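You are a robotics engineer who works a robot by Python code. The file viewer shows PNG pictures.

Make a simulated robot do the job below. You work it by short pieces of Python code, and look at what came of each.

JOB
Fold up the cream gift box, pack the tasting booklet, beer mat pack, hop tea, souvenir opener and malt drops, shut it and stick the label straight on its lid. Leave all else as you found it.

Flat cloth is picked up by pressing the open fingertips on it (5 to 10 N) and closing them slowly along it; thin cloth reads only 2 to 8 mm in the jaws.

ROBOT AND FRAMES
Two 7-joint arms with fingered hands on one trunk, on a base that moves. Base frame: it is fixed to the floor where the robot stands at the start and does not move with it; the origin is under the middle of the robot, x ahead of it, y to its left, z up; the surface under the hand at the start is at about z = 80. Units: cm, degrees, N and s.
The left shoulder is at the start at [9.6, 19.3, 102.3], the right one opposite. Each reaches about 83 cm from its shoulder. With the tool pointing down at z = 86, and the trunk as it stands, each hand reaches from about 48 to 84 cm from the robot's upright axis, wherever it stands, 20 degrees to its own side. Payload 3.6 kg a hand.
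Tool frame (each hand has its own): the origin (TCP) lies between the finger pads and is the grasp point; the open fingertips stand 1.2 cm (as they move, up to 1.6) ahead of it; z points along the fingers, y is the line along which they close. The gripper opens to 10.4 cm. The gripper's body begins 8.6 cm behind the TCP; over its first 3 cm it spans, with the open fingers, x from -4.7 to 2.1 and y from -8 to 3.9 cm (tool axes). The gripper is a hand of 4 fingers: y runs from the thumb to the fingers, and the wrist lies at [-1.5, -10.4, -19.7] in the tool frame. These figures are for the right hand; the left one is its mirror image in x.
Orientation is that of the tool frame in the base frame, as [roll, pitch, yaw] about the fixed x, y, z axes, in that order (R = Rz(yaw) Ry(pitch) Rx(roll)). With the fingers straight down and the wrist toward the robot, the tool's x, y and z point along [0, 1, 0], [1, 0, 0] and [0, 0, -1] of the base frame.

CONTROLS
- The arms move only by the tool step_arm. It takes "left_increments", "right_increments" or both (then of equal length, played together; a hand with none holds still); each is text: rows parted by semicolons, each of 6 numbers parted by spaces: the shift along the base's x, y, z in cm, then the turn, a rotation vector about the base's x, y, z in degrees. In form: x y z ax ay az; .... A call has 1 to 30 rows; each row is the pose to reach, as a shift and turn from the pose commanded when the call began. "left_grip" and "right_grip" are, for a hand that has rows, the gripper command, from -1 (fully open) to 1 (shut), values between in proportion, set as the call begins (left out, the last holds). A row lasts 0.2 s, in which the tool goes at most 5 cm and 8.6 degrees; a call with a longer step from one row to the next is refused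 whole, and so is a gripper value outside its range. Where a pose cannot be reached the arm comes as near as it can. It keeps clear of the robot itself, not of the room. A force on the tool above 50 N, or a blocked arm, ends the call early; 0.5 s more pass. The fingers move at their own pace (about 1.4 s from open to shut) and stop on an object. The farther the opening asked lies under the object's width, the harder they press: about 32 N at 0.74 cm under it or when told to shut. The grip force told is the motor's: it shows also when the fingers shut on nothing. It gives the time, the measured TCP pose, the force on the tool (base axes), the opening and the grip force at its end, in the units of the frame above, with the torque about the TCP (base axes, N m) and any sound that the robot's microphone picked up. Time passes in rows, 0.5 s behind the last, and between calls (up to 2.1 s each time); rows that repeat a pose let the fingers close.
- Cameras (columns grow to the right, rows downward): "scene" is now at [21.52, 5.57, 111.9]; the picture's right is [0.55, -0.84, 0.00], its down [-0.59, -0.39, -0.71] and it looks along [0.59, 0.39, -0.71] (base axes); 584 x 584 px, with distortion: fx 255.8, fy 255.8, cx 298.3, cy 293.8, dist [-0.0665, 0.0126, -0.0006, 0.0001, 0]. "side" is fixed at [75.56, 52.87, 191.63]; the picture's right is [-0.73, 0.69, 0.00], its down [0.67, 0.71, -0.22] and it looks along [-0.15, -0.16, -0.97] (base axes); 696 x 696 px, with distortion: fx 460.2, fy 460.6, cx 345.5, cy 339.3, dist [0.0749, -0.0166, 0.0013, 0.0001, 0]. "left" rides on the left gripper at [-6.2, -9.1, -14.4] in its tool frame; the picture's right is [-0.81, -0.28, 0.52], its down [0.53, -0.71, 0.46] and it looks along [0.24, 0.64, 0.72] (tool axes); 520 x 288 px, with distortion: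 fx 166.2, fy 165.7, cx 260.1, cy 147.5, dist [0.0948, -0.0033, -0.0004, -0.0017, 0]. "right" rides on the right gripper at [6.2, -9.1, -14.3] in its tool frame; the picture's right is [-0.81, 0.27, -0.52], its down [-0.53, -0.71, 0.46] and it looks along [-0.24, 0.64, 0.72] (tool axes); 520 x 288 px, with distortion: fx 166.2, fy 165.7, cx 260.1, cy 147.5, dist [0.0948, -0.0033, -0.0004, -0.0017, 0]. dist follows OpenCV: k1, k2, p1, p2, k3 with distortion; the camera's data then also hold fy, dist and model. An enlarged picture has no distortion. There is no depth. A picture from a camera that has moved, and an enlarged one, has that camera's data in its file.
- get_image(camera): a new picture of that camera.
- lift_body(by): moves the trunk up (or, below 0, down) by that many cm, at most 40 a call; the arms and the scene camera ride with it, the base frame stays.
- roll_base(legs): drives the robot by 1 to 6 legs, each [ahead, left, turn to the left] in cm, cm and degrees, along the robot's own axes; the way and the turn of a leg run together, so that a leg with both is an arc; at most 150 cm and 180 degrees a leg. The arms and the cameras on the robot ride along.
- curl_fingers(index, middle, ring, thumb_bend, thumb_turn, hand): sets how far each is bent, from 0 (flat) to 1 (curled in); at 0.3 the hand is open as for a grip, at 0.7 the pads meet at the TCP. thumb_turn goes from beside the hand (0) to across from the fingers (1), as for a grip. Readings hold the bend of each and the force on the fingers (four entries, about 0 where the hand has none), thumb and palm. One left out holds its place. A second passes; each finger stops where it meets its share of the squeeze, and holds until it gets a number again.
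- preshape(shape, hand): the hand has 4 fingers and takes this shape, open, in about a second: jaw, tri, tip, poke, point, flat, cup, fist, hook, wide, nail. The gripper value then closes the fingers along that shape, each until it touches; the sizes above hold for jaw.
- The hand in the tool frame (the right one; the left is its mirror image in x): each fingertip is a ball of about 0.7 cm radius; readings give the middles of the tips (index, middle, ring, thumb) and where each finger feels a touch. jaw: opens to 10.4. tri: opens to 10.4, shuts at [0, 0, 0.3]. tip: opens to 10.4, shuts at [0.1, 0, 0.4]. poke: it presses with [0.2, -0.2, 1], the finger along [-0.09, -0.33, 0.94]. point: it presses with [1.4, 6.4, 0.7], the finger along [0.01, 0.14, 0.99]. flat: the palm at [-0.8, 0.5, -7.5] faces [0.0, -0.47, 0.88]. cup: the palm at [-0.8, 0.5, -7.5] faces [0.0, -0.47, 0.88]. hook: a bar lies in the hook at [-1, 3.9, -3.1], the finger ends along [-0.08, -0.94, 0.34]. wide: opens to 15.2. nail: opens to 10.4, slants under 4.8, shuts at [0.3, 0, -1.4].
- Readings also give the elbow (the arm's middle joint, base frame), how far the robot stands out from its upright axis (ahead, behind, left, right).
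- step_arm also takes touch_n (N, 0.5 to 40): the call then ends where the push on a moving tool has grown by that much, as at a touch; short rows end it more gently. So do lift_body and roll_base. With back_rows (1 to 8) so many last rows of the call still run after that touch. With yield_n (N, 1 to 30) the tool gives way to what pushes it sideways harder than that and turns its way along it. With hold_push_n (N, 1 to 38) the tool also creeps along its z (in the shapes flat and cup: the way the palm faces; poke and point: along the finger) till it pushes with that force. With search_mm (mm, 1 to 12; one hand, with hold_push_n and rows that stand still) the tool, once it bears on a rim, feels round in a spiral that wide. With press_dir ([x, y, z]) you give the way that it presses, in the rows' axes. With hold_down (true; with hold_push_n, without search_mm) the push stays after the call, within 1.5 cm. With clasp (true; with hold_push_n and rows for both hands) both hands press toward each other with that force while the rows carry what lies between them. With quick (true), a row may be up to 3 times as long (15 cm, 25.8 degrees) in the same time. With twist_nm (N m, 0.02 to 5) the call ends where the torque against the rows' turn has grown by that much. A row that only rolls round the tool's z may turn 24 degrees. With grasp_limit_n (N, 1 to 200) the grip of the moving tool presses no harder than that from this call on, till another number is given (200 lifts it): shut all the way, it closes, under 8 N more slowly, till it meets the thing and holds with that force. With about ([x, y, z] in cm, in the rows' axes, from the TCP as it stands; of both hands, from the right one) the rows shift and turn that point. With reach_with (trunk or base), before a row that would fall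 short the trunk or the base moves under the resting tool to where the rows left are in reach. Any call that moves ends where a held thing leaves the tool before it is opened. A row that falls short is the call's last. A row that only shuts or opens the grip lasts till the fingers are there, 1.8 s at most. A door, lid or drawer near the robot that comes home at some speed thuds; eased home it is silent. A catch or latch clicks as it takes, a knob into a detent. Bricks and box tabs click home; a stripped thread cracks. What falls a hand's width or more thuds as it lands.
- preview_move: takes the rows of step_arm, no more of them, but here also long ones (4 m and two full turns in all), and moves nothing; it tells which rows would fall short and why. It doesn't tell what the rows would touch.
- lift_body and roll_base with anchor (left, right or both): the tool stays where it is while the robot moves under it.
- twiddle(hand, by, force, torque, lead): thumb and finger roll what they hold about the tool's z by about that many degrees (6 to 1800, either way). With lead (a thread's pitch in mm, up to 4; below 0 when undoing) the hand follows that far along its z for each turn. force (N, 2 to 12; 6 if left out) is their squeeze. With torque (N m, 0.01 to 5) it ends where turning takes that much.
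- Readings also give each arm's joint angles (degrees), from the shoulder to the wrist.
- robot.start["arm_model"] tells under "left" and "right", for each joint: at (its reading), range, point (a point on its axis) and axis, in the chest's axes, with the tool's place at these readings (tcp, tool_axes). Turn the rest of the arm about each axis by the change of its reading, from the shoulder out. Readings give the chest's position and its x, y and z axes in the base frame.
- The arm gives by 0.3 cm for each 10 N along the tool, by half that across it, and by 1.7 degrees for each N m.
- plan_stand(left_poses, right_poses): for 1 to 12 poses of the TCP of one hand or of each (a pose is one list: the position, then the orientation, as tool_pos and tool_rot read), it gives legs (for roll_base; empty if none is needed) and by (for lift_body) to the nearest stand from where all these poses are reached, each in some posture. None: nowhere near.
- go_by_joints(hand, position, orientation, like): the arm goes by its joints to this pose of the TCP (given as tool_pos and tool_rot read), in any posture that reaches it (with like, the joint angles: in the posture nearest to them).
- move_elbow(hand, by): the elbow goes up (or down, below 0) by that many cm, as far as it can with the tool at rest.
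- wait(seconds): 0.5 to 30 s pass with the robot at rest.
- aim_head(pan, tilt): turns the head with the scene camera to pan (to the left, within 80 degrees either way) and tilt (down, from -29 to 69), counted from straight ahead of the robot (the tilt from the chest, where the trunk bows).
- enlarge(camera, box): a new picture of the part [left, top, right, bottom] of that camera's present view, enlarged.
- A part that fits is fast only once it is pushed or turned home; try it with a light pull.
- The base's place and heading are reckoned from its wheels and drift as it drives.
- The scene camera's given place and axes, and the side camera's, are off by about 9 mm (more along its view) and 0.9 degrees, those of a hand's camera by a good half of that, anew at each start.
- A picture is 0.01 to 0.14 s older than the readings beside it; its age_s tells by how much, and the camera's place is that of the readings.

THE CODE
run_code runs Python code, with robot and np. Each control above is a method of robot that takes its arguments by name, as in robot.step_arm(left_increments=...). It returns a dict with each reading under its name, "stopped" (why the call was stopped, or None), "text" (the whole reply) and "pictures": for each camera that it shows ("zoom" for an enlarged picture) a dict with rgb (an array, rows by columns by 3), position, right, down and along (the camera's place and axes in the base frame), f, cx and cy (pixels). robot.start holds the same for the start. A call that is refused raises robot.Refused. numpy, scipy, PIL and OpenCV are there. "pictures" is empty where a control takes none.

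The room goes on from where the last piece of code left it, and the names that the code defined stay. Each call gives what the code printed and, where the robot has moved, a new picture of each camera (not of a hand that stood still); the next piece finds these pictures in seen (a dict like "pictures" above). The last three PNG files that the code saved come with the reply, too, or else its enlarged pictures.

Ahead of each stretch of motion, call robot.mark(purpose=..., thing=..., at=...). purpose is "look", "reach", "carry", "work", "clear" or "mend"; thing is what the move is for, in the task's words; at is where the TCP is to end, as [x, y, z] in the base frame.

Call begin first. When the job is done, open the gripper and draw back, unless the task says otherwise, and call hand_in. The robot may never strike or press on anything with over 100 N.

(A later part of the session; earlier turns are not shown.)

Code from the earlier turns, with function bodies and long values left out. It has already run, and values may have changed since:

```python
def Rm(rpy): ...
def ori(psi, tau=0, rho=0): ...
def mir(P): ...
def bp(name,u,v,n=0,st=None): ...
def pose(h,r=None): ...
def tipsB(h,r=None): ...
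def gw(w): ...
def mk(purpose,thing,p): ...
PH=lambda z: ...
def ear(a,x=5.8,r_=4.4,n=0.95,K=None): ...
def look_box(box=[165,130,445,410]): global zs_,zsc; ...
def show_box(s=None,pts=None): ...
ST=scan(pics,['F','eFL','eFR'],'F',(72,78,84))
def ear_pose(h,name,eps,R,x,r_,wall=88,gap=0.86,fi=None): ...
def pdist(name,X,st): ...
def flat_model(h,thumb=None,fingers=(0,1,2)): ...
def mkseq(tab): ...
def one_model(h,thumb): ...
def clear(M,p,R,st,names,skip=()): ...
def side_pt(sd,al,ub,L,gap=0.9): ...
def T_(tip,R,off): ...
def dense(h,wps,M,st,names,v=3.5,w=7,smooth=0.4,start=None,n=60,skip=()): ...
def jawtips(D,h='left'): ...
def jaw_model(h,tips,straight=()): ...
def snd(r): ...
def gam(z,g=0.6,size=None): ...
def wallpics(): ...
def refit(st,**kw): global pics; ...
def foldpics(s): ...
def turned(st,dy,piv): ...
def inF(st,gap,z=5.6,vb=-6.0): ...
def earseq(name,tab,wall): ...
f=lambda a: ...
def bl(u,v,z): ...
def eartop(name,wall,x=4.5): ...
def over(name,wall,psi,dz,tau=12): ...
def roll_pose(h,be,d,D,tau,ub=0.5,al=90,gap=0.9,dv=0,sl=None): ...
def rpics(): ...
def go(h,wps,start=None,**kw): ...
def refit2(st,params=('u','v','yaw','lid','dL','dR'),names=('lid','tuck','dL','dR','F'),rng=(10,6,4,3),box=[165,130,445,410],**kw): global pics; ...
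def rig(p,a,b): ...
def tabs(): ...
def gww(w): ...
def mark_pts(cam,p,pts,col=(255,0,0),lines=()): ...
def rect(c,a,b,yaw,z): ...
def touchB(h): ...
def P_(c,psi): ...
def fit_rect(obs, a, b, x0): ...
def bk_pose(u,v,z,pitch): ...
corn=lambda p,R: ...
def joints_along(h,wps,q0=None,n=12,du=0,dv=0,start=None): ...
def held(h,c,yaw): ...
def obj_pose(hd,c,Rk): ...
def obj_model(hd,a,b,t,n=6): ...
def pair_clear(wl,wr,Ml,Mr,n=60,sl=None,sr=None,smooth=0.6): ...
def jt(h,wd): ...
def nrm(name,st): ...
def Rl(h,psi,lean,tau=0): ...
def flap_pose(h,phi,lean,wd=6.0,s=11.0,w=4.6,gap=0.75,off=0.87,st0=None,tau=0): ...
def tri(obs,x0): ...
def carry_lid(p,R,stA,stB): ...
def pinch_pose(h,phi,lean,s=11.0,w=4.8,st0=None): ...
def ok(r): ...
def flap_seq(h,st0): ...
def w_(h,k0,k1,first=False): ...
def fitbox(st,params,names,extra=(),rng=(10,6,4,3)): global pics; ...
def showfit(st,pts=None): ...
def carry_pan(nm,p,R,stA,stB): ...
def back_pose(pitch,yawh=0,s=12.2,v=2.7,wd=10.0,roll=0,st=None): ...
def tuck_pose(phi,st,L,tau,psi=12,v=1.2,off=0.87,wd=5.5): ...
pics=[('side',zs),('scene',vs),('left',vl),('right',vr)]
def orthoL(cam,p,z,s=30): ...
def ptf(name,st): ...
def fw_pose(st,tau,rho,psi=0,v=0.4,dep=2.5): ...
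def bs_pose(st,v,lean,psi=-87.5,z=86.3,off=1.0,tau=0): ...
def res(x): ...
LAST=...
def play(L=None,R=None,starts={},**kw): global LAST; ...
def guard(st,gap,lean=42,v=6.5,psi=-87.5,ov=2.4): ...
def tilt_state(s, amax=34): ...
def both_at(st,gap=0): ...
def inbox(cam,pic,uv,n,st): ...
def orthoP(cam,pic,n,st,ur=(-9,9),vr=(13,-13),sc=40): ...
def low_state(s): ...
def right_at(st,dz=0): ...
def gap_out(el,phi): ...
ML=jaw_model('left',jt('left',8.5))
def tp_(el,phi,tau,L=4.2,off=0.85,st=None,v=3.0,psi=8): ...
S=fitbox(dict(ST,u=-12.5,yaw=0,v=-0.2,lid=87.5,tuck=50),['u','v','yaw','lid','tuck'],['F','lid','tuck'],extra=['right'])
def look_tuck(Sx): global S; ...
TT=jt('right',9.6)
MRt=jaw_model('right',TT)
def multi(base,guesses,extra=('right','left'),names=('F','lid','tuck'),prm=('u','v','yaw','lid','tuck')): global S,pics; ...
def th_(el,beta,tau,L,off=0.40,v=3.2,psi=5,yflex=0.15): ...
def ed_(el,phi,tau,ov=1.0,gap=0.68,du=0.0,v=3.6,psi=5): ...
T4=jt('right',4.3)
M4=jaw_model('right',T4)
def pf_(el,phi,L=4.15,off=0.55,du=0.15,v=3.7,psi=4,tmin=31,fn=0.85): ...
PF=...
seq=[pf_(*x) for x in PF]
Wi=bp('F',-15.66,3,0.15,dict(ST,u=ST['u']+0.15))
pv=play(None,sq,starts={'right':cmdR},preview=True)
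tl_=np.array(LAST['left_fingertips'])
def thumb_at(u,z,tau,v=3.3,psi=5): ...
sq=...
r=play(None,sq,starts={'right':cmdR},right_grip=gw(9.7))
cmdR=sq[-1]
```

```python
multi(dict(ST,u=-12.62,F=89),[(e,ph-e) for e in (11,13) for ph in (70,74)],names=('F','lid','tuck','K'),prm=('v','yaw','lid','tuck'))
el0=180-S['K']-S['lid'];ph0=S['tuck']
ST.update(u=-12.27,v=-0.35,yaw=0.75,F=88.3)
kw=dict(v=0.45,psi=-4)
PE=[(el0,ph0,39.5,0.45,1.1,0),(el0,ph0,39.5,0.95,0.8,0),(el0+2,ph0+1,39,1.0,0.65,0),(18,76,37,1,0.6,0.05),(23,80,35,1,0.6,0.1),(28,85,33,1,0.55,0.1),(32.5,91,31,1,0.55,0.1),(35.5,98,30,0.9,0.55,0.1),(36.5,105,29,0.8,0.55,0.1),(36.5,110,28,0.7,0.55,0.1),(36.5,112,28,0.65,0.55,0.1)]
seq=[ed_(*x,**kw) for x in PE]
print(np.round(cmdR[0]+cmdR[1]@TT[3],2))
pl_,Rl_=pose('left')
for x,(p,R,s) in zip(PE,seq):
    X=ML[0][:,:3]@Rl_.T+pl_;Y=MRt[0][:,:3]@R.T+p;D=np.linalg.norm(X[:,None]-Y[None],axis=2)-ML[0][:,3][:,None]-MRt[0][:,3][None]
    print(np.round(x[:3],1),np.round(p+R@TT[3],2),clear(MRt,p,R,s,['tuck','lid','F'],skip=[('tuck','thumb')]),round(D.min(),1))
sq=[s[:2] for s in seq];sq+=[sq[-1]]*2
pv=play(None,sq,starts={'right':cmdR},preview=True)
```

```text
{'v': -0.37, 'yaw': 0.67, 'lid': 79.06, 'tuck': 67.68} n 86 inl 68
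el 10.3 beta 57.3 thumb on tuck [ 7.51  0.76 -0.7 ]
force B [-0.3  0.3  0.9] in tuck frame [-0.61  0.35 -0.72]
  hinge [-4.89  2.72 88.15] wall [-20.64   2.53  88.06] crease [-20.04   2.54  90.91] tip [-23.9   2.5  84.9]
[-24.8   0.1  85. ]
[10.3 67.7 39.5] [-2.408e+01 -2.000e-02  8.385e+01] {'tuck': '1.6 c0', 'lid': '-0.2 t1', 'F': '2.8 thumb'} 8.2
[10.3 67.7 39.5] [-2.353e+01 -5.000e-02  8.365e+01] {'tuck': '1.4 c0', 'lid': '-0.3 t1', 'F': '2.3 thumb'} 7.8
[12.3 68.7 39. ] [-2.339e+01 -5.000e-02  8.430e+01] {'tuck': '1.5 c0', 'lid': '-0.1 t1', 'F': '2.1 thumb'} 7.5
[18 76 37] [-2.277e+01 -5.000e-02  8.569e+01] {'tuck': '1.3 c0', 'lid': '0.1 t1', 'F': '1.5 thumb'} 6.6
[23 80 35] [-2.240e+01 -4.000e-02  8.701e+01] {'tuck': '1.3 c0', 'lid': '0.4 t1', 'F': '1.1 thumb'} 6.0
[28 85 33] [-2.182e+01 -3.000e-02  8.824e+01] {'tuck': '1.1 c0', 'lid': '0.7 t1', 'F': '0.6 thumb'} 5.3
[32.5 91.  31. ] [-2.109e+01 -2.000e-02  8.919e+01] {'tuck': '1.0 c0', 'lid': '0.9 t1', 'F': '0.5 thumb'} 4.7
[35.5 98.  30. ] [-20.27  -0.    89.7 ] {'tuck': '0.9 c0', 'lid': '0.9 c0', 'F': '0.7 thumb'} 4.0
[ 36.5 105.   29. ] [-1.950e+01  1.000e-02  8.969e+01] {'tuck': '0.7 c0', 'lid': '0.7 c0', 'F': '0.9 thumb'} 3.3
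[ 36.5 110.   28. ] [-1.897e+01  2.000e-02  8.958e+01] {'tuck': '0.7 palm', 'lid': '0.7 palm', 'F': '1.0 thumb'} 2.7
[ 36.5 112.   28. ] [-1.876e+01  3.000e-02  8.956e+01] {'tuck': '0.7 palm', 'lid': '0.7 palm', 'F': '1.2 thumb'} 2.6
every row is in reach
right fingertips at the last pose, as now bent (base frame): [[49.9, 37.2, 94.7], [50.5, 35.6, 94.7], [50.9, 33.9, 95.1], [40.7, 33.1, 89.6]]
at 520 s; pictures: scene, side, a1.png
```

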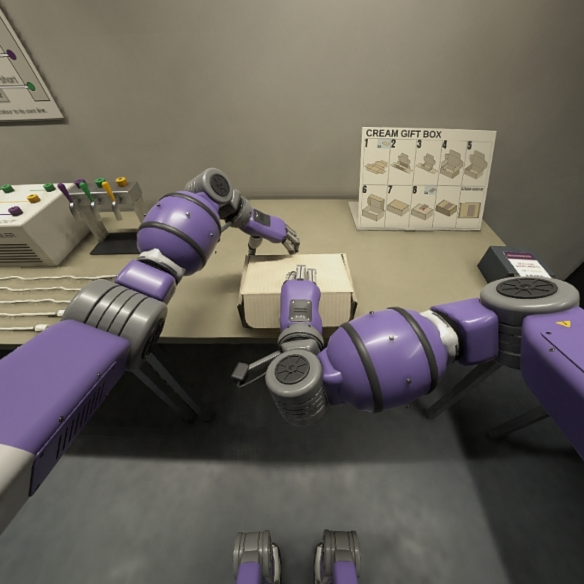

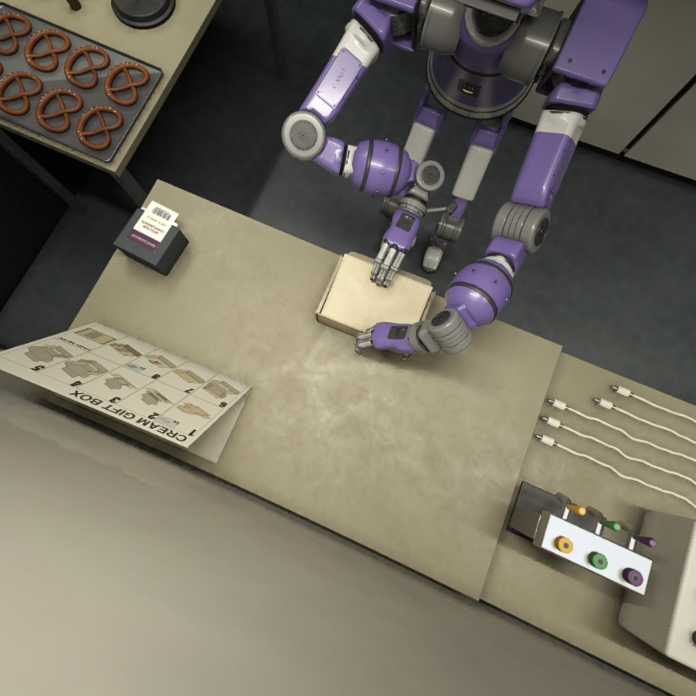

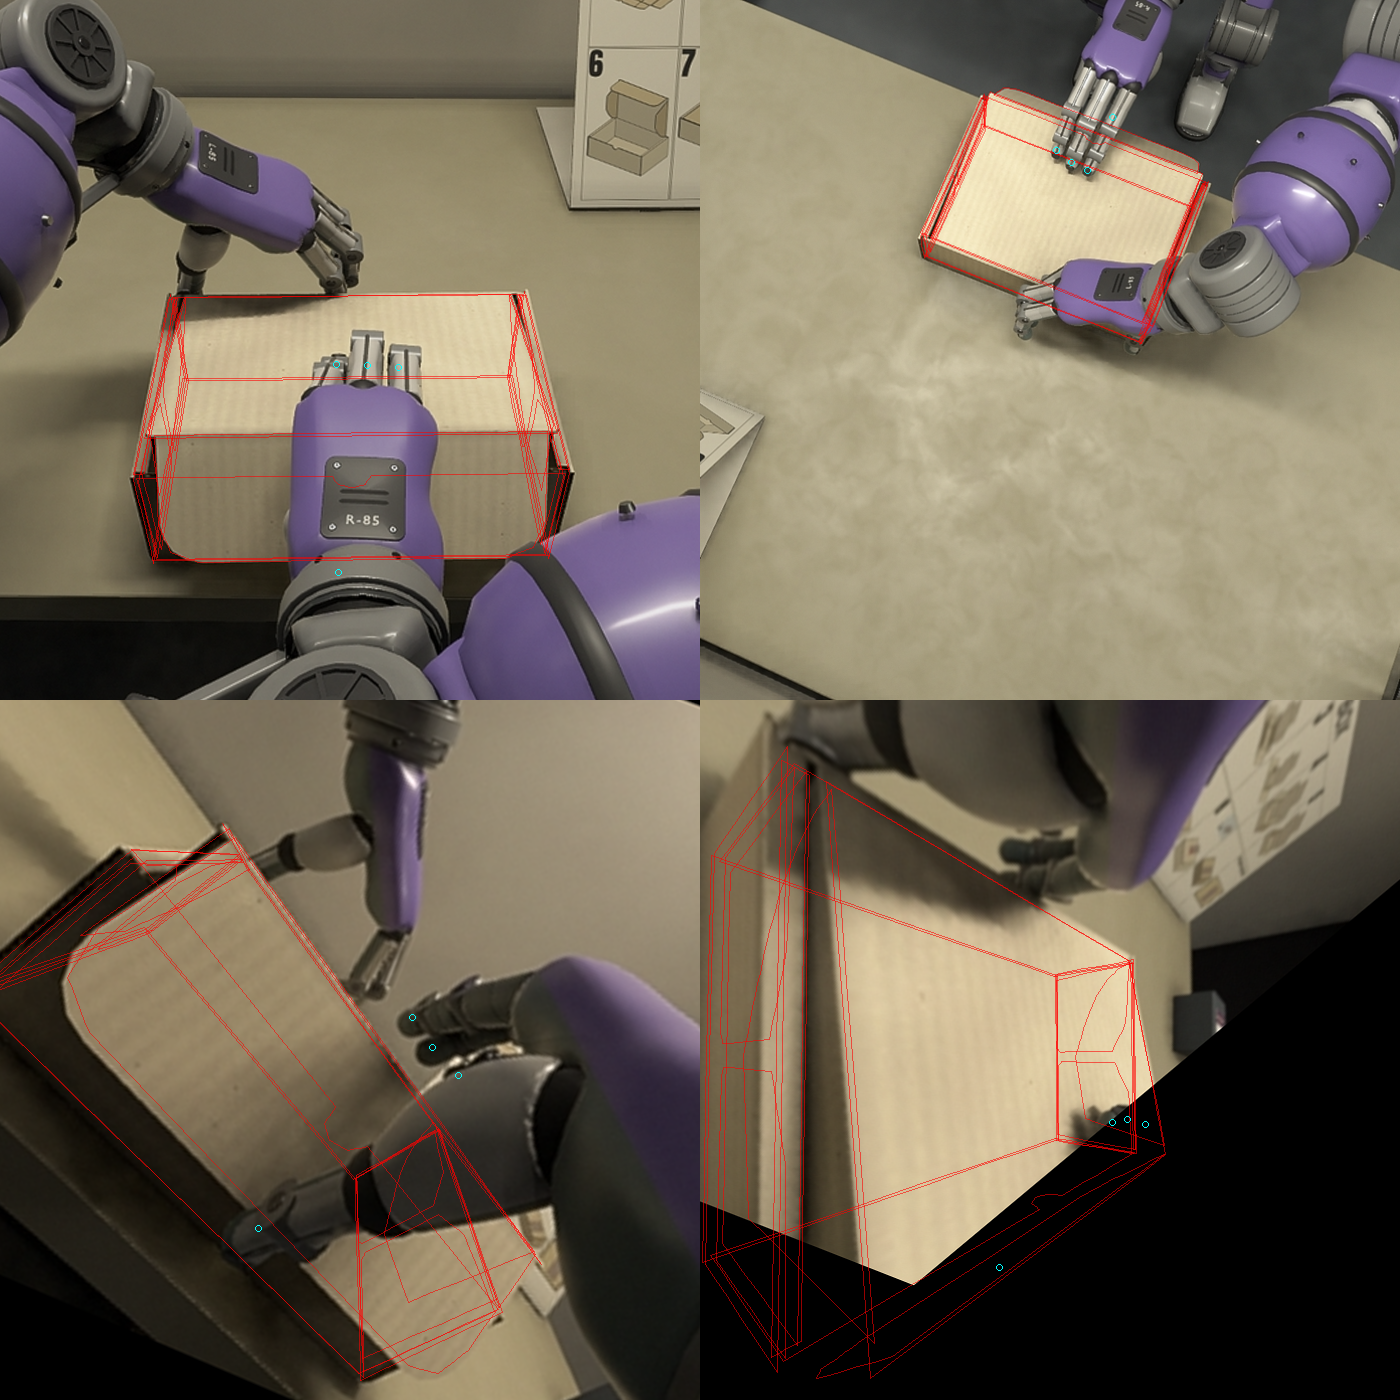

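```python
PE=[(el0,ph0,44,0.45,1.1,0),(el0,ph0,46,0.95,0.8,0),(el0+2,ph0+1,45,1.0,0.65,0),(17,73,42,1,0.6,0.05),(22.5,79,38,1,0.6,0.1),(28,85,35,1,0.55,0.1),(32.5,91,32,1,0.55,0.1),(35.5,98,30,0.9,0.55,0.1),(36.5,105,29,0.8,0.55,0.1),(36.5,109.5,28.5,0.7,0.55,0.1),(36.5,111,28.5,0.65,0.55,0.1)]
seq=[ed_(*x,**kw) for x in PE]
print([clear(MRt,p,R,s,['lid'])['lid'] for p,R,s in seq])
sq=[s[:2] for s in seq];sq+=[sq[-1]]*1
mk('work','cream gift box',sq[-1][0])
r=play(None,sq,starts={'right':cmdR});cmdR=sq[-1]
touchB('right');touchB('left')
multi(dict(ST,u=-12.6,F=89),[(e,ph-e) for e in (33,37,41) for ph in (104,113)],names=('F','lid','tuck','K'),prm=('v','yaw','lid','tuck'))
```

```text
['0.3 t1', '0.5 t1', '0.7 t1', '0.7 t1', '0.7 t1', '0.9 t1', '1.0 c0', '0.9 c0', '0.7 c0', '0.7 palm', '0.7 palm']
left p [-2.72  5.57 86.15] y [ 0.06 -1.    0.01] z [ 0.26  0.   -0.97] F [2.5 0.1 1.9] w 8.65 g 0.1 ff [2.2, 0.0, 0.0, 0.1, 0.2, 0.0] q [89, 8, -28, 48, -120, 77, 103]
right p [-14.02  -0.2   92.39] y [ 0.88 -0.05  0.48] z [ 0.48 -0.03 -0.88] F [-3.3 -0.5  0.3] w 9.61 g 0.1 ff [0.0, 0.0, 0.0, 0.1, 3.1, 0.0] q [104, 24, -94, 114, 8, -92, 95]
  | left_touch: [[-1.39, 4.9, -2.24], -, -, -] | right_touch: [-, -, -, [0.08, -4.93, -0.2]] | right joints allow a turn about the tool's z of: [80.0, -90.0]
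3 [-18.44   0.11  90.21] from tip centre [0.39 0.07 0.76]
0 [-4.37  0.59 88.01] from tip centre [-1.41 -0.04  2.35]
{'v': -0.51, 'yaw': 0.89, 'lid': 52.75, 'tuck': 105.06} n 113 inl 77
el 36.7 beta 68.4 thumb on tuck [7.93 0.65 1.39]
force B [-3.3 -0.5  0.3] in tuck frame [ 0.93 -0.48 -3.17]
  hinge [-4.88  2.61 88.15] wall [-20.63   2.36  88.06] crease [-17.23   2.42  97.34] tip [-19.86   2.37  90.69]
at 523 s; pictures: scene, right, side, a1.png
```

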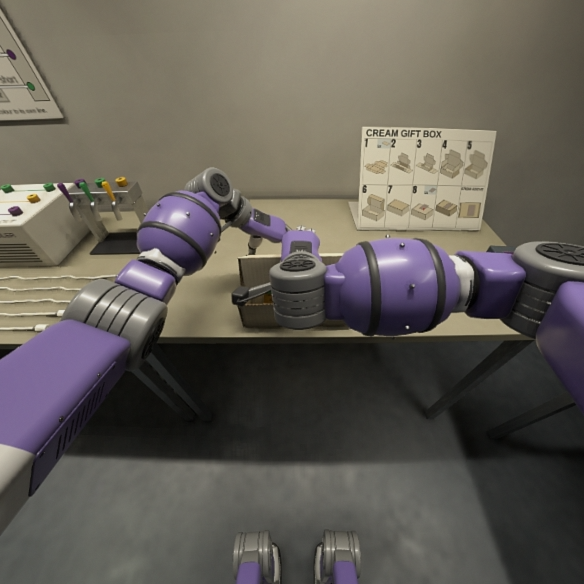

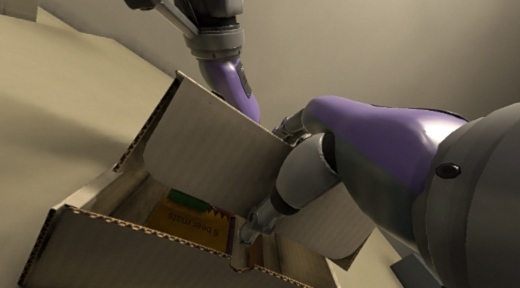

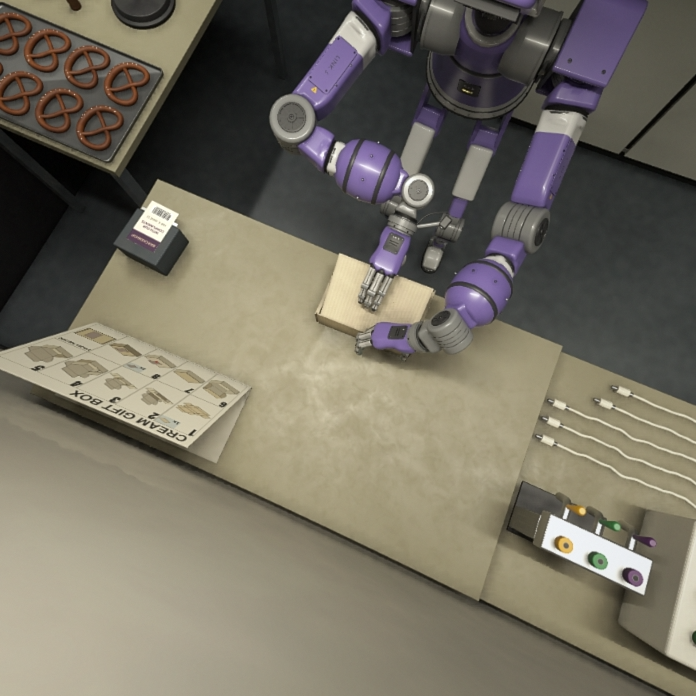

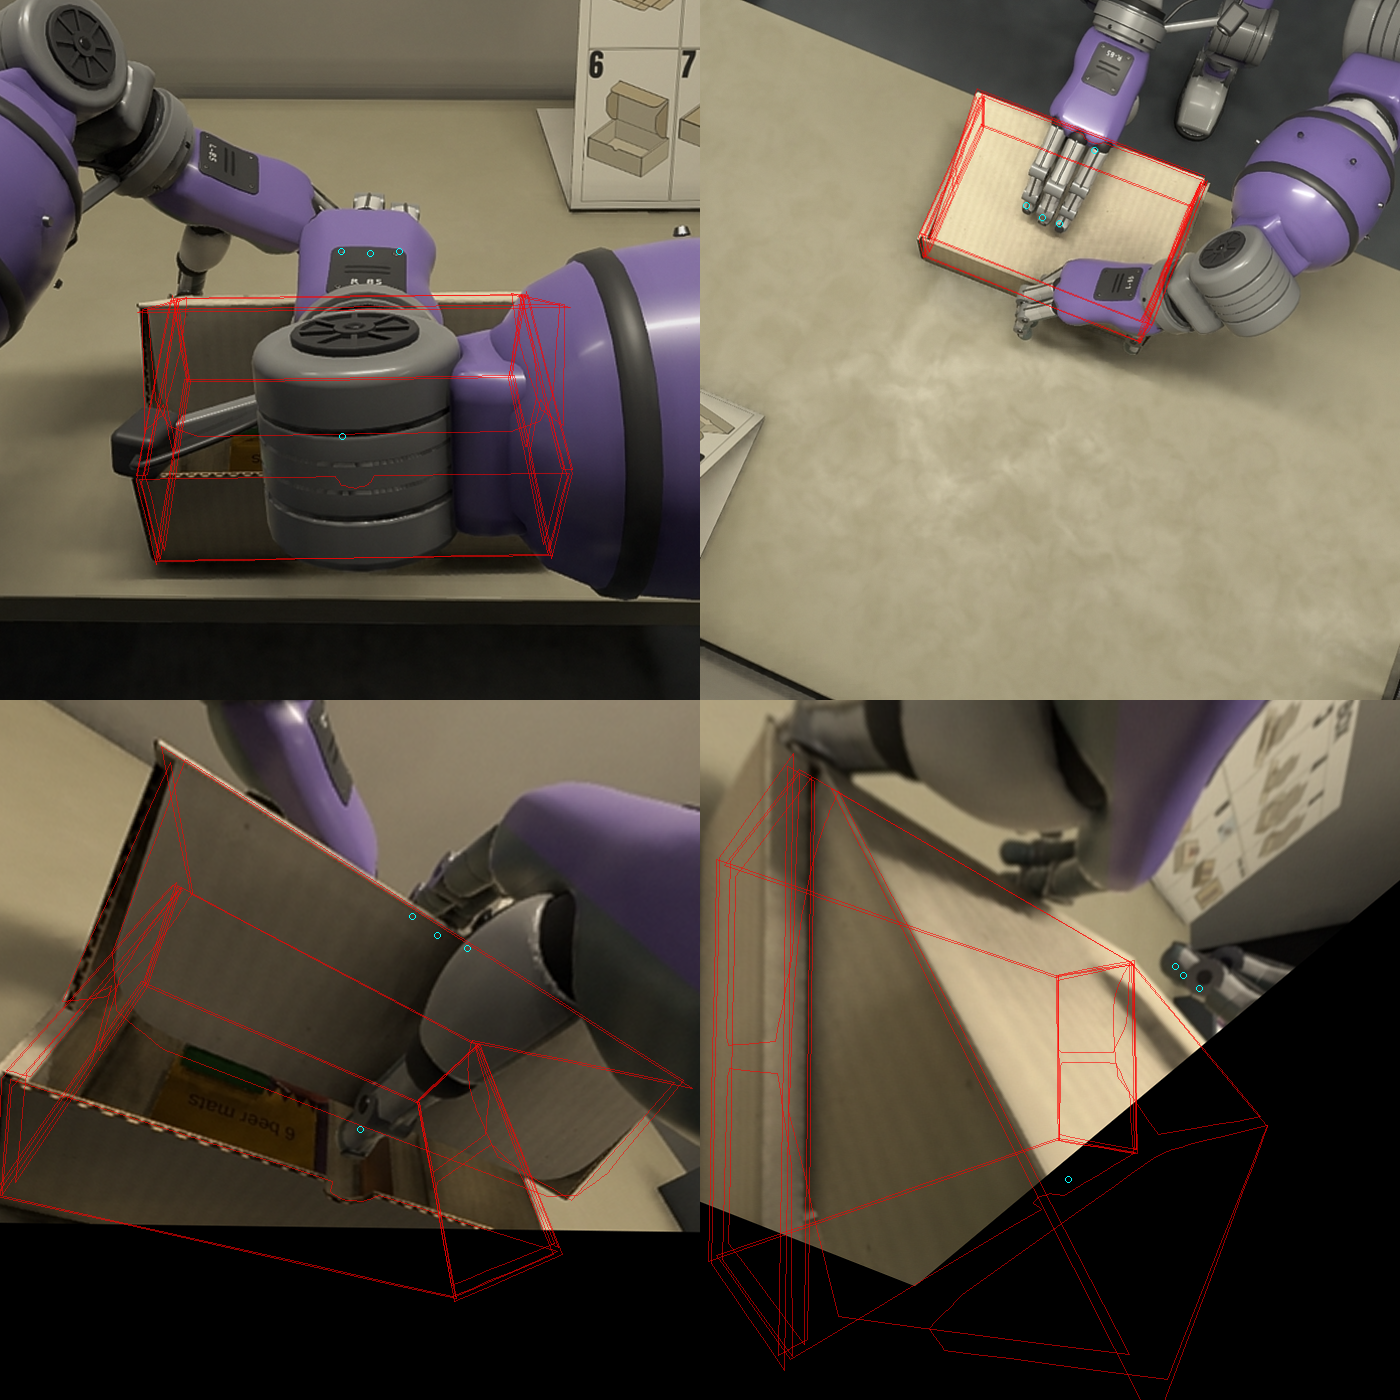

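```python
print(np.round(cmdR[0]+cmdR[1]@TT[3],2))
sq=[thumb_at(u,z,ta,v=0.0,psi=-4) for u,z,ta in [(-19.6,89.7,28.5),(-20.9,90.2,28),(-22.2,91.0,26),(-23.3,91.9,23),(-23.6,93.0,19),(-23.0,93.9,15)]]
s_=dict(ST,lid=180-ST['K']-37,tuck=81);print([clear(MRt,p,R,s_,['lid'])['lid'] for p,R in sq])
mk('work','cream gift box',sq[-1][0])
r=play(None,sq,starts={'right':cmdR});cmdR=sq[-1]
multi(dict(ST,u=-12.65,F=89),[(e,ph-e) for e in (34,38) for ph in (76,83)],names=('F','lid','tuck','K'),prm=('v','yaw','lid','tuck'))
```

```text
[-1.887e+01  2.000e-02  8.959e+01]
['0.5 c0', '0.8 c0', '0.6 t1', '0.3 t1', '0.6 t1', '1.2 t1']
left p [-2.72  5.57 86.12] y [ 0.05 -1.    0.02] z [ 0.26 -0.   -0.97] F [ 1.  -0.2  1. ] w 8.63 g 0.0 ff [1.3, 0.0, 0.1, 0.0, 0.0, 0.1] q [89, 8, -28, 48, -120, 77, 103]
right p [-17.45  -0.32  95.72] y [ 0.97 -0.05  0.26] z [ 0.25 -0.02 -0.97] F [ 0.4 -0.7  0. ] w 9.6 g 0.1 ff [0.0, 0.0, 0.1, 0.0, 0.0, 0.0] q [107, 25, -84, 118, 28, -98, 88]
  | left_touch: [[-1.44, 4.95, -2.21], -, -, -] | right joints allow a turn about the tool's z of: [90.0, -240.0]
{'v': -0.54, 'yaw': 0.12, 'lid': 51.57, 'tuck': 75.33} n 123 inl 92
el 37.8 beta 37.5 thumb on tuck [ 6.62  0.51 -0.56]
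force B [ 0.4 -0.7  0. ] in tuck frame [-0.35 -0.74  0.27]
  hinge [-4.89  2.48 88.15] wall [-20.64   2.45  88.06] crease [-17.05   2.45  97.59] tip [-22.72   2.44  93.24]
at 525 s; pictures: scene, right, side, a1.png
```

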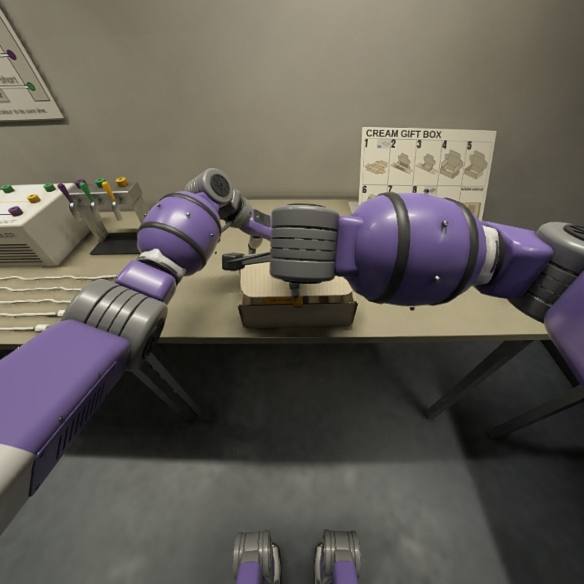

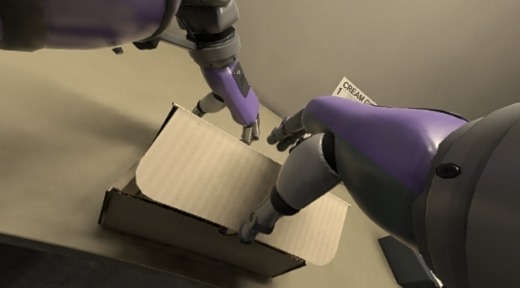

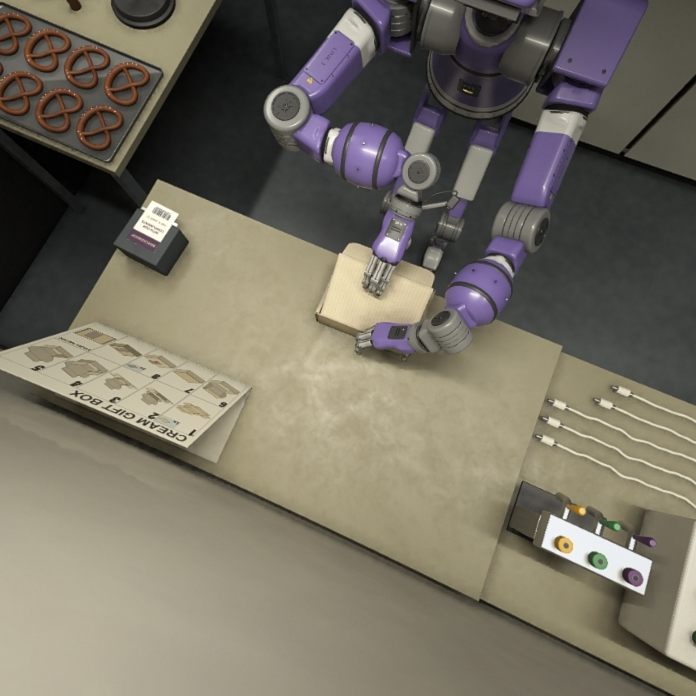

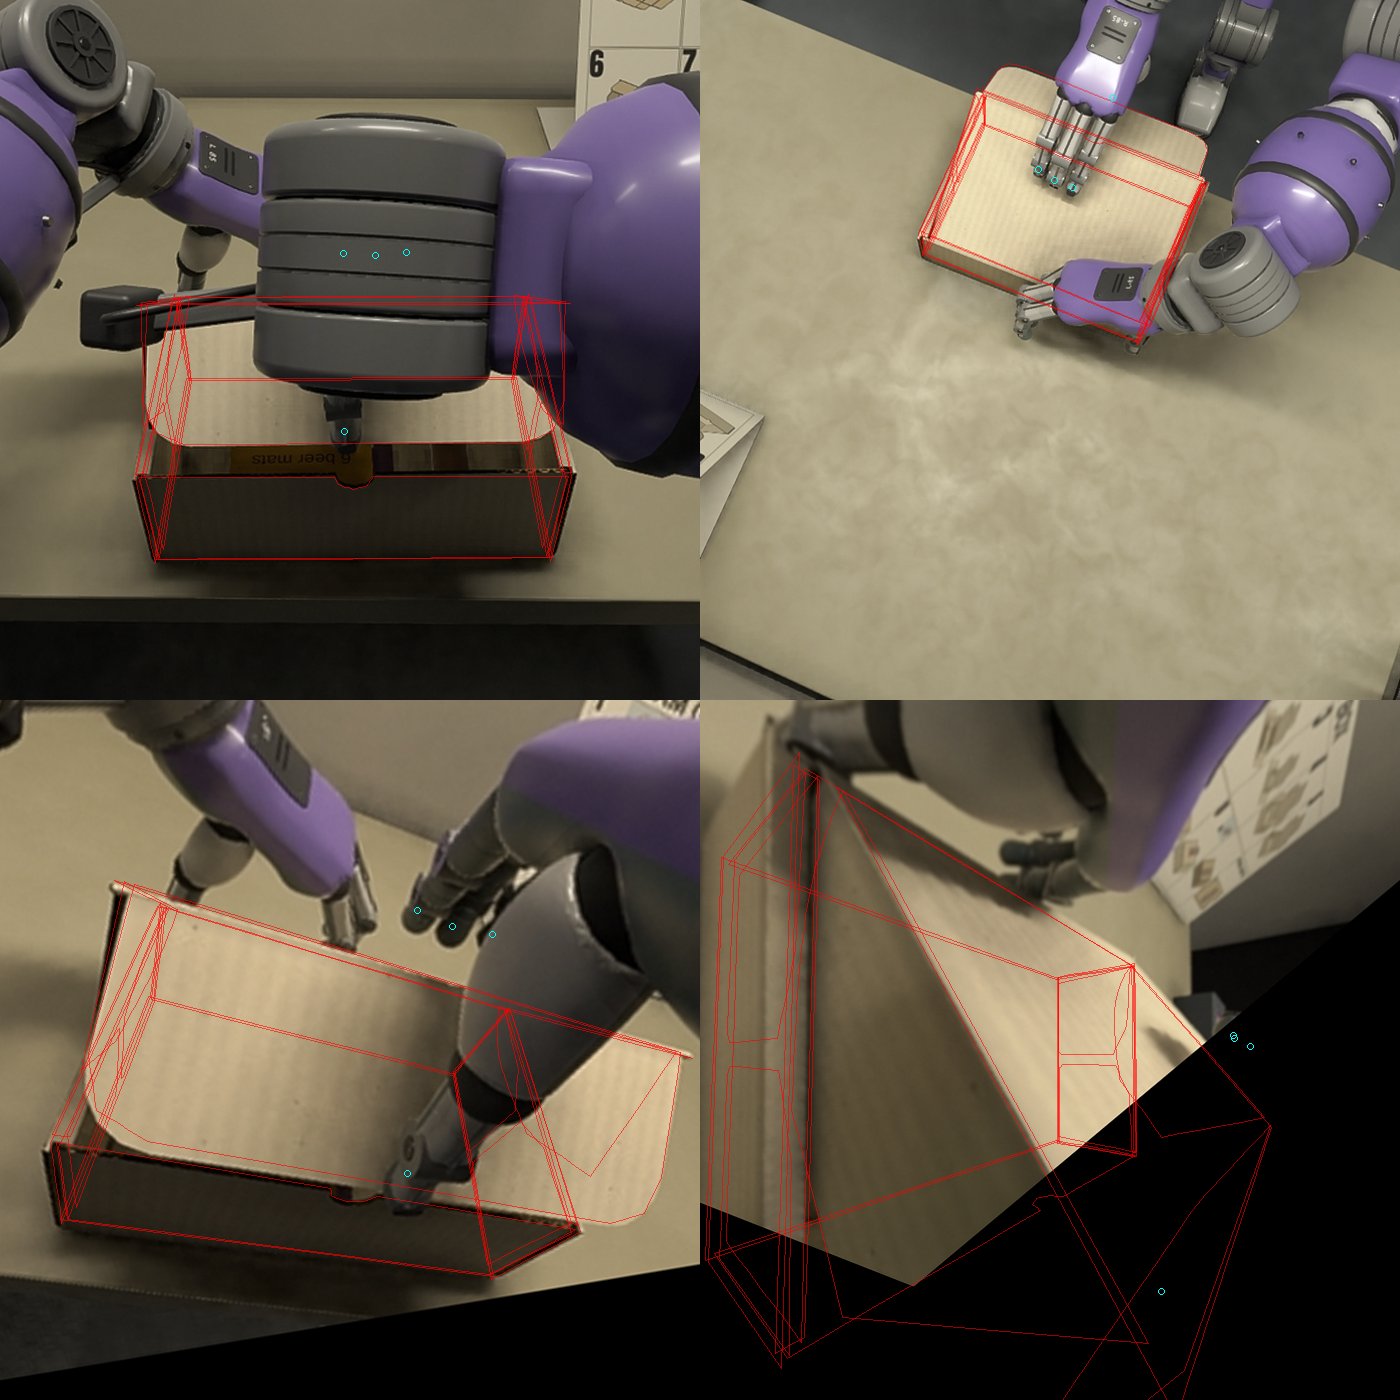

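```python
ST.update(u=-12.3,v=-0.5,yaw=0.5,F=88.3)
T7=jt('right',7.5);T7[3]=[0,-4.55,0.25];M7=jaw_model('right',T7)
def pf_(el,phi,L=4.5,off=0.62,du=0.1,v=0.1,psi=-4,tmin=8,fn=0.85):
    s=dict(ST,u=ST['u']+du,lid=180-ST['K']-el,tuck=phi);c=bp('tuck',31.15+L,v,-off,s);Rl_,tl_=ptf('lid',s)
    for tau in np.arange(tmin,80,0.25):
        R=Rm([0,0,ST['yaw']])@ori(psi,tau);p=c-R@T7[3]
        if (-((T7[:3]@R.T+p-tl_)@Rl_)[:,2]).min()>=fn: break
    return p,R,s,tau
PF=[dict(el=37.8,phi=76.5,L=5.5,off=1.35,du=0,tmin=12),dict(el=37.8,phi=76.5,L=5.0,off=1.25,du=0,tmin=9),dict(el=37.8,phi=77,L=4.9,off=0.95,du=0),dict(el=37.8,phi=81,L=4.85,off=0.75,du=0),dict(el=37.8,phi=88,L=4.75,off=0.7,du=0.03,tmin=9),dict(el=37.4,phi=95,L=4.7,off=0.66,du=0.06,tmin=10),dict(el=36.6,phi=102,L=4.6,tmin=11),dict(el=35.3,phi=107,L=4.55,tmin=12),dict(el=34,phi=108,L=4.55,tmin=12)]
seq=[pf_(**x) for x in PF]
print(np.round(cmdR[0],2))
Wi=bp('F',-15.66,0,0.15,dict(ST,u=ST['u']+0.1))
pl_,Rl_=pose('left')
def hh(M,p,R):
    X=ML[0][:,:3]@Rl_.T+pl_;Y=M[0][:,:3]@R.T+p;return round((np.linalg.norm(X[:,None]-Y[None],axis=2)-ML[0][:,3][:,None]-M[0][:,3][None]).min(),1)
LOW=[pf_(e,ph,tmin=12) for e,ph in [(31.5,108),(28.5,108),(26,107.5),(23.5,107),(21.5,106)]]
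for (p,R,s,tau) in seq+LOW:
    tp=bp('tuck',38.3,0,-0.15,s)
    print(round(180-s['K']-s['lid'],1),s['tuck'],tau,np.round(p,2).tolist(),clear(M7,p,R,s,['tuck','lid','F']),'tip',np.round(tp-Wi,2)[[0,2]],hh(M7,p,R))
sq=[s[:2] for s in seq];sq+=[sq[-1]]
pv=play(None,sq,starts={'right':cmdR},preview=True)
if 'every row is in reach' in pv['text']:
    mk('work','cream gift box',sq[-1][0])
    r=play(None,sq,starts={'right':cmdR},right_grip=gw(7.6));cmdR=sq[-1]
    print(r['right_fingertips']);touchB('right')
    multi(dict(ST,u=-12.6,F=89),[(e,ph-e) for e in (24,29,34) for ph in (96,106)],names=('F','lid','tuck','K'),prm=('v','yaw','lid','tuck'))
```

```text
[-17.66  -0.3   95.56]
37.8 76.5 12.0 [-17.45, -0.75, 96.39] {'tuck': '0.3 thumb', 'lid': '0.9 t1', 'F': '6.3 thumb'} tip [-2.24  5.17] 6.9
37.8 76.5 9.0 [-16.94, -0.75, 96.4] {'tuck': '0.2 thumb', 'lid': '1.0 t1', 'F': '6.5 thumb'} tip [-2.24  5.17] 6.4
37.8 77 8.0 [-16.64, -0.75, 96.11] {'tuck': '-0.1 thumb', 'lid': '0.9 t1', 'F': '6.2 thumb'} tip [-2.2   5.12] 6.0
37.8 81 8.0 [-16.29, -0.75, 95.7] {'tuck': '-0.3 thumb', 'lid': '0.8 t1', 'F': '5.8 thumb'} tip [-1.88  4.74] 5.5
37.8 88 9.0 [-15.8, -0.74, 95.35] {'tuck': '-0.4 thumb', 'lid': '0.8 t1', 'F': '5.4 thumb'} tip [-1.23  4.13] 5.0
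37.4 95 10.0 [-15.35, -0.74, 94.92] {'tuck': '-0.4 thumb', 'lid': '0.9 t1', 'F': '4.9 thumb'} tip [-0.53  3.49] 4.6
36.6 102 11.0 [-14.86, -0.73, 94.52] {'tuck': '-0.4 thumb', 'lid': '1.0 t1', 'F': '4.5 thumb'} tip [0.22 2.83] 4.1
35.3 107 12.0 [-14.63, -0.73, 94.11] {'tuck': '-0.4 thumb', 'lid': '1.1 t1', 'F': '4.1 thumb'} tip [0.74 2.25] 3.8
34.0 108 12.0 [-14.66, -0.73, 93.75] {'tuck': '-0.4 thumb', 'lid': '1.0 t1', 'F': '3.7 thumb'} tip [0.82 1.87] 3.8
31.5 108 12.0 [-14.83, -0.73, 93.16] {'tuck': '-0.4 thumb', 'lid': '0.7 t1', 'F': '3.1 thumb'} tip [0.75 1.22] 3.8
28.5 108 12.0 [-15.01, -0.73, 92.38] {'tuck': '-0.4 thumb', 'lid': '0.4 t1', 'F': '2.3 thumb'} tip [0.71 0.43] 3.9
26.0 107.5 12.0 [-15.16, -0.73, 91.73] {'tuck': '-0.4 thumb', 'lid': '0.1 t1', 'F': '1.7 thumb'} tip [ 0.65 -0.21] 4.1
23.5 107 14.0 [-15.34, -0.73, 91.23] {'tuck': '-0.4 thumb', 'lid': '-0.0 t1', 'F': '1.1 thumb'} tip [ 0.62 -0.86] 4.2
21.5 106 16.0 [-15.51, -0.73, 90.87] {'tuck': '-0.4 thumb', 'lid': '-0.0 t1', 'F': '0.7 thumb'} tip [ 0.54 -1.37] 4.4
every row is in reach
right fingertips at the last pose, as now bent (base frame): [[49.8, 36.5, 94.7], [50.4, 35.0, 94.6], [50.9, 33.3, 95.0], [39.8, 32.2, 92.3]]
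left p [-2.73  5.58 86.15] y [ 0.06 -1.    0.01] z [ 0.26  0.   -0.96] F [ 1.5 -0.1  0. ] w 8.63 g 0.2 ff [2.3, 0.0, 0.0, 0.0, 0.4, 0.0] q [89, 8, -28, 48, -120, 77, 103]
right p [-14.74  -0.55  93.63] y [ 0.98 -0.05  0.21] z [ 0.21 -0.01 -0.98] F [-4.7 -1.3 -0.1] w 7.6 g 0.1 ff [0.1, 0.0, 0.0, 0.0, 4.2, 0.0] q [106, 25, -84, 111, 30, -91, 85]
  | left_touch: [[-1.33, 4.78, -2.25], -, -, [-1.03, -5.01, -2.15]] | right_touch: [-, -, -, [-0.09, -4.26, 0.52]] | right joints allow a turn about the tool's z of: [100.0, -230.0]
[[0.58, 4.48, 0.4], [-1.04, 4.52, 0.4], [-2.85, 4.57, -0.04], [-0.01, -4.78, 0.34]]
3 [-18.79  -0.41  92.24] from tip centre [ 0.54 -0.11 -0.07]
{'v': -0.18, 'yaw': 1.28, 'lid': 61.06, 'tuck': 97.31} n 125 inl 81
el 28.3 beta 69.0 thumb on tuck [3.29 0.03 0.25]
force B [-4.7 -1.3 -0.1] in tuck frame [ 1.8  -1.21 -4.4 ]
  hinge [-4.9   2.99 88.15] wall [-20.65   2.64  88.06] crease [-18.45   2.68  95.46] tip [-21.02   2.63  88.79]
at 528 s; pictures: scene, right, side, a1.png
```

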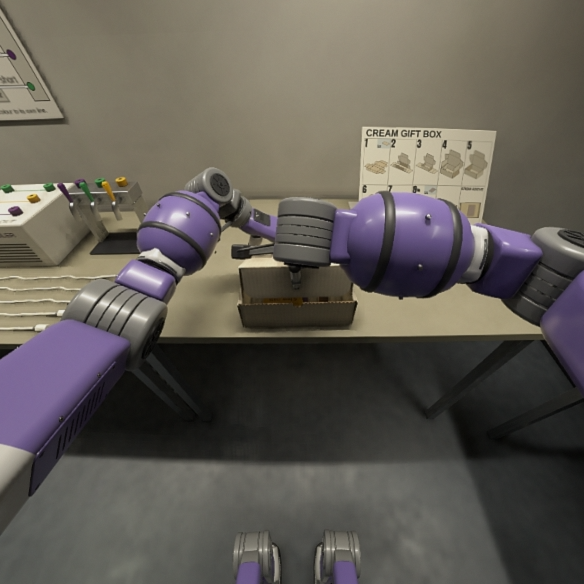

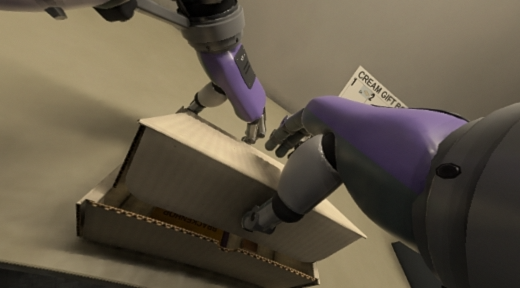

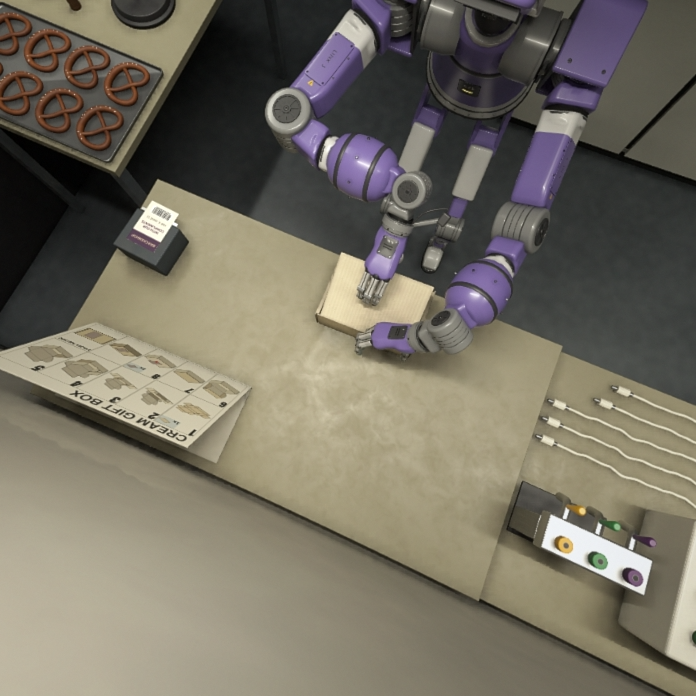

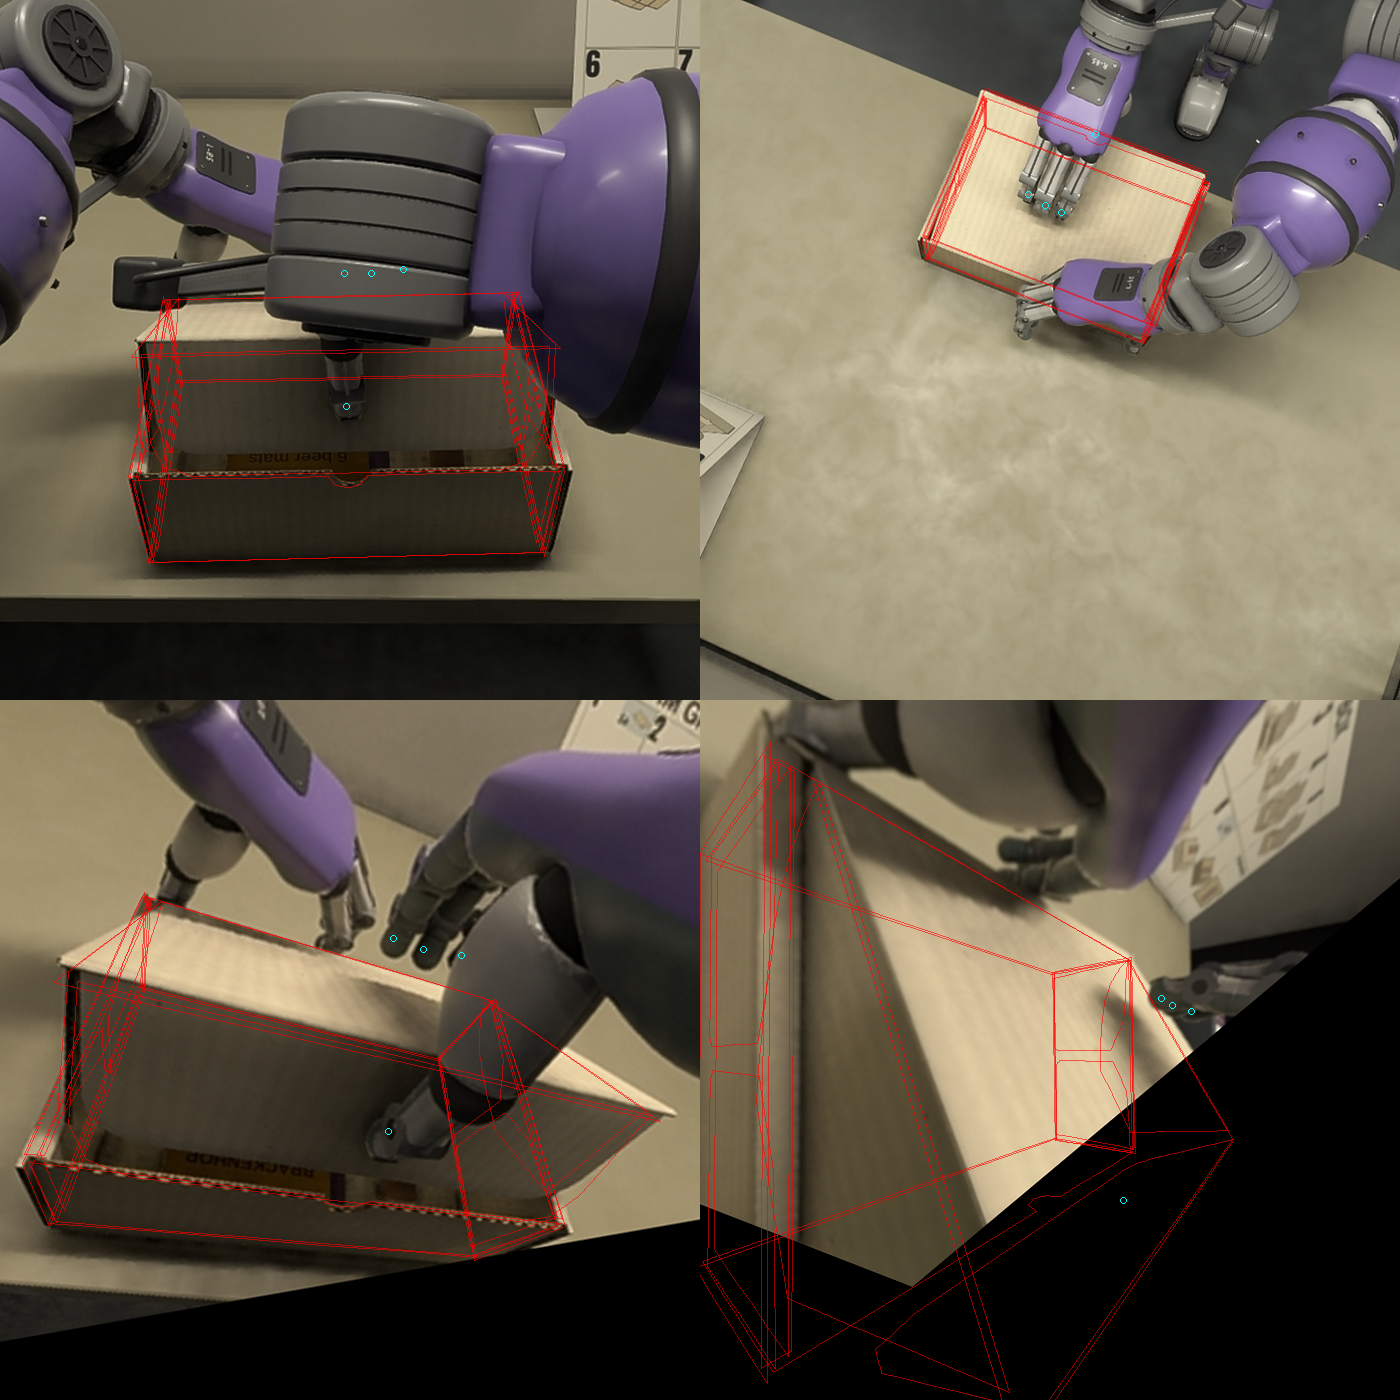

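```python
multi(dict(ST,u=-12.6,F=89,v=-0.35,yaw=0.6),[(e,ph-e) for e in (30,31.5,33) for ph in (103,108)],names=('F','lid','tuck','K'),prm=('lid','tuck'))
for c,p in pics: p['rgb']=((p['rgb']/255.)**0.6*255).astype(np.uint8)
showfit(S,pts=tipsB('right'))
print(np.round(bp('tuck',38.3,0,-0.15,S)-bp('F',-15.66,0,0.15,S),2))
for el in (29,30,31,32,33):
    cr=np.array([-4.5-15.4*np.cos(np.radians(el)),88.15+15.4*np.sin(np.radians(el))]);d=np.array([-18.79,92.24])-cr;L=np.linalg.norm(d);be=np.degrees(np.arctan2(-d[1],-d[0]))+np.degrees(0.15/L)
    print(el,round(L,2),round(be+el,1),np.round(cr+7.15*np.array([-np.cos(np.radians(be)),-np.sin(np.radians(be))])-[0.15,0],2))
```

```text
{'lid': 59.86, 'tuck': 98.25} n 104 inl 89
el 29.5 beta 68.7 thumb on tuck [3.6  0.12 0.22]
force B [-4.7 -1.3 -0.1] in tuck frame [ 1.81 -1.27 -4.38]
  hinge [-4.86  2.73 88.15] wall [-20.62   2.57  88.06] crease [-18.26   2.59  95.74] tip [-20.86   2.56  89.08]
[-0.53 -0.01  1.07]
29 3.47 107.8 [-19.51  88.6 ]
30 3.73 107.5 [-19.53  88.87]
31 3.99 107.3 [-19.54  89.13]
32 4.25 107.2 [-19.54  89.4 ]
33 4.51 107.2 [-19.52  89.66]
at 528 s; pictures: a1.png
```

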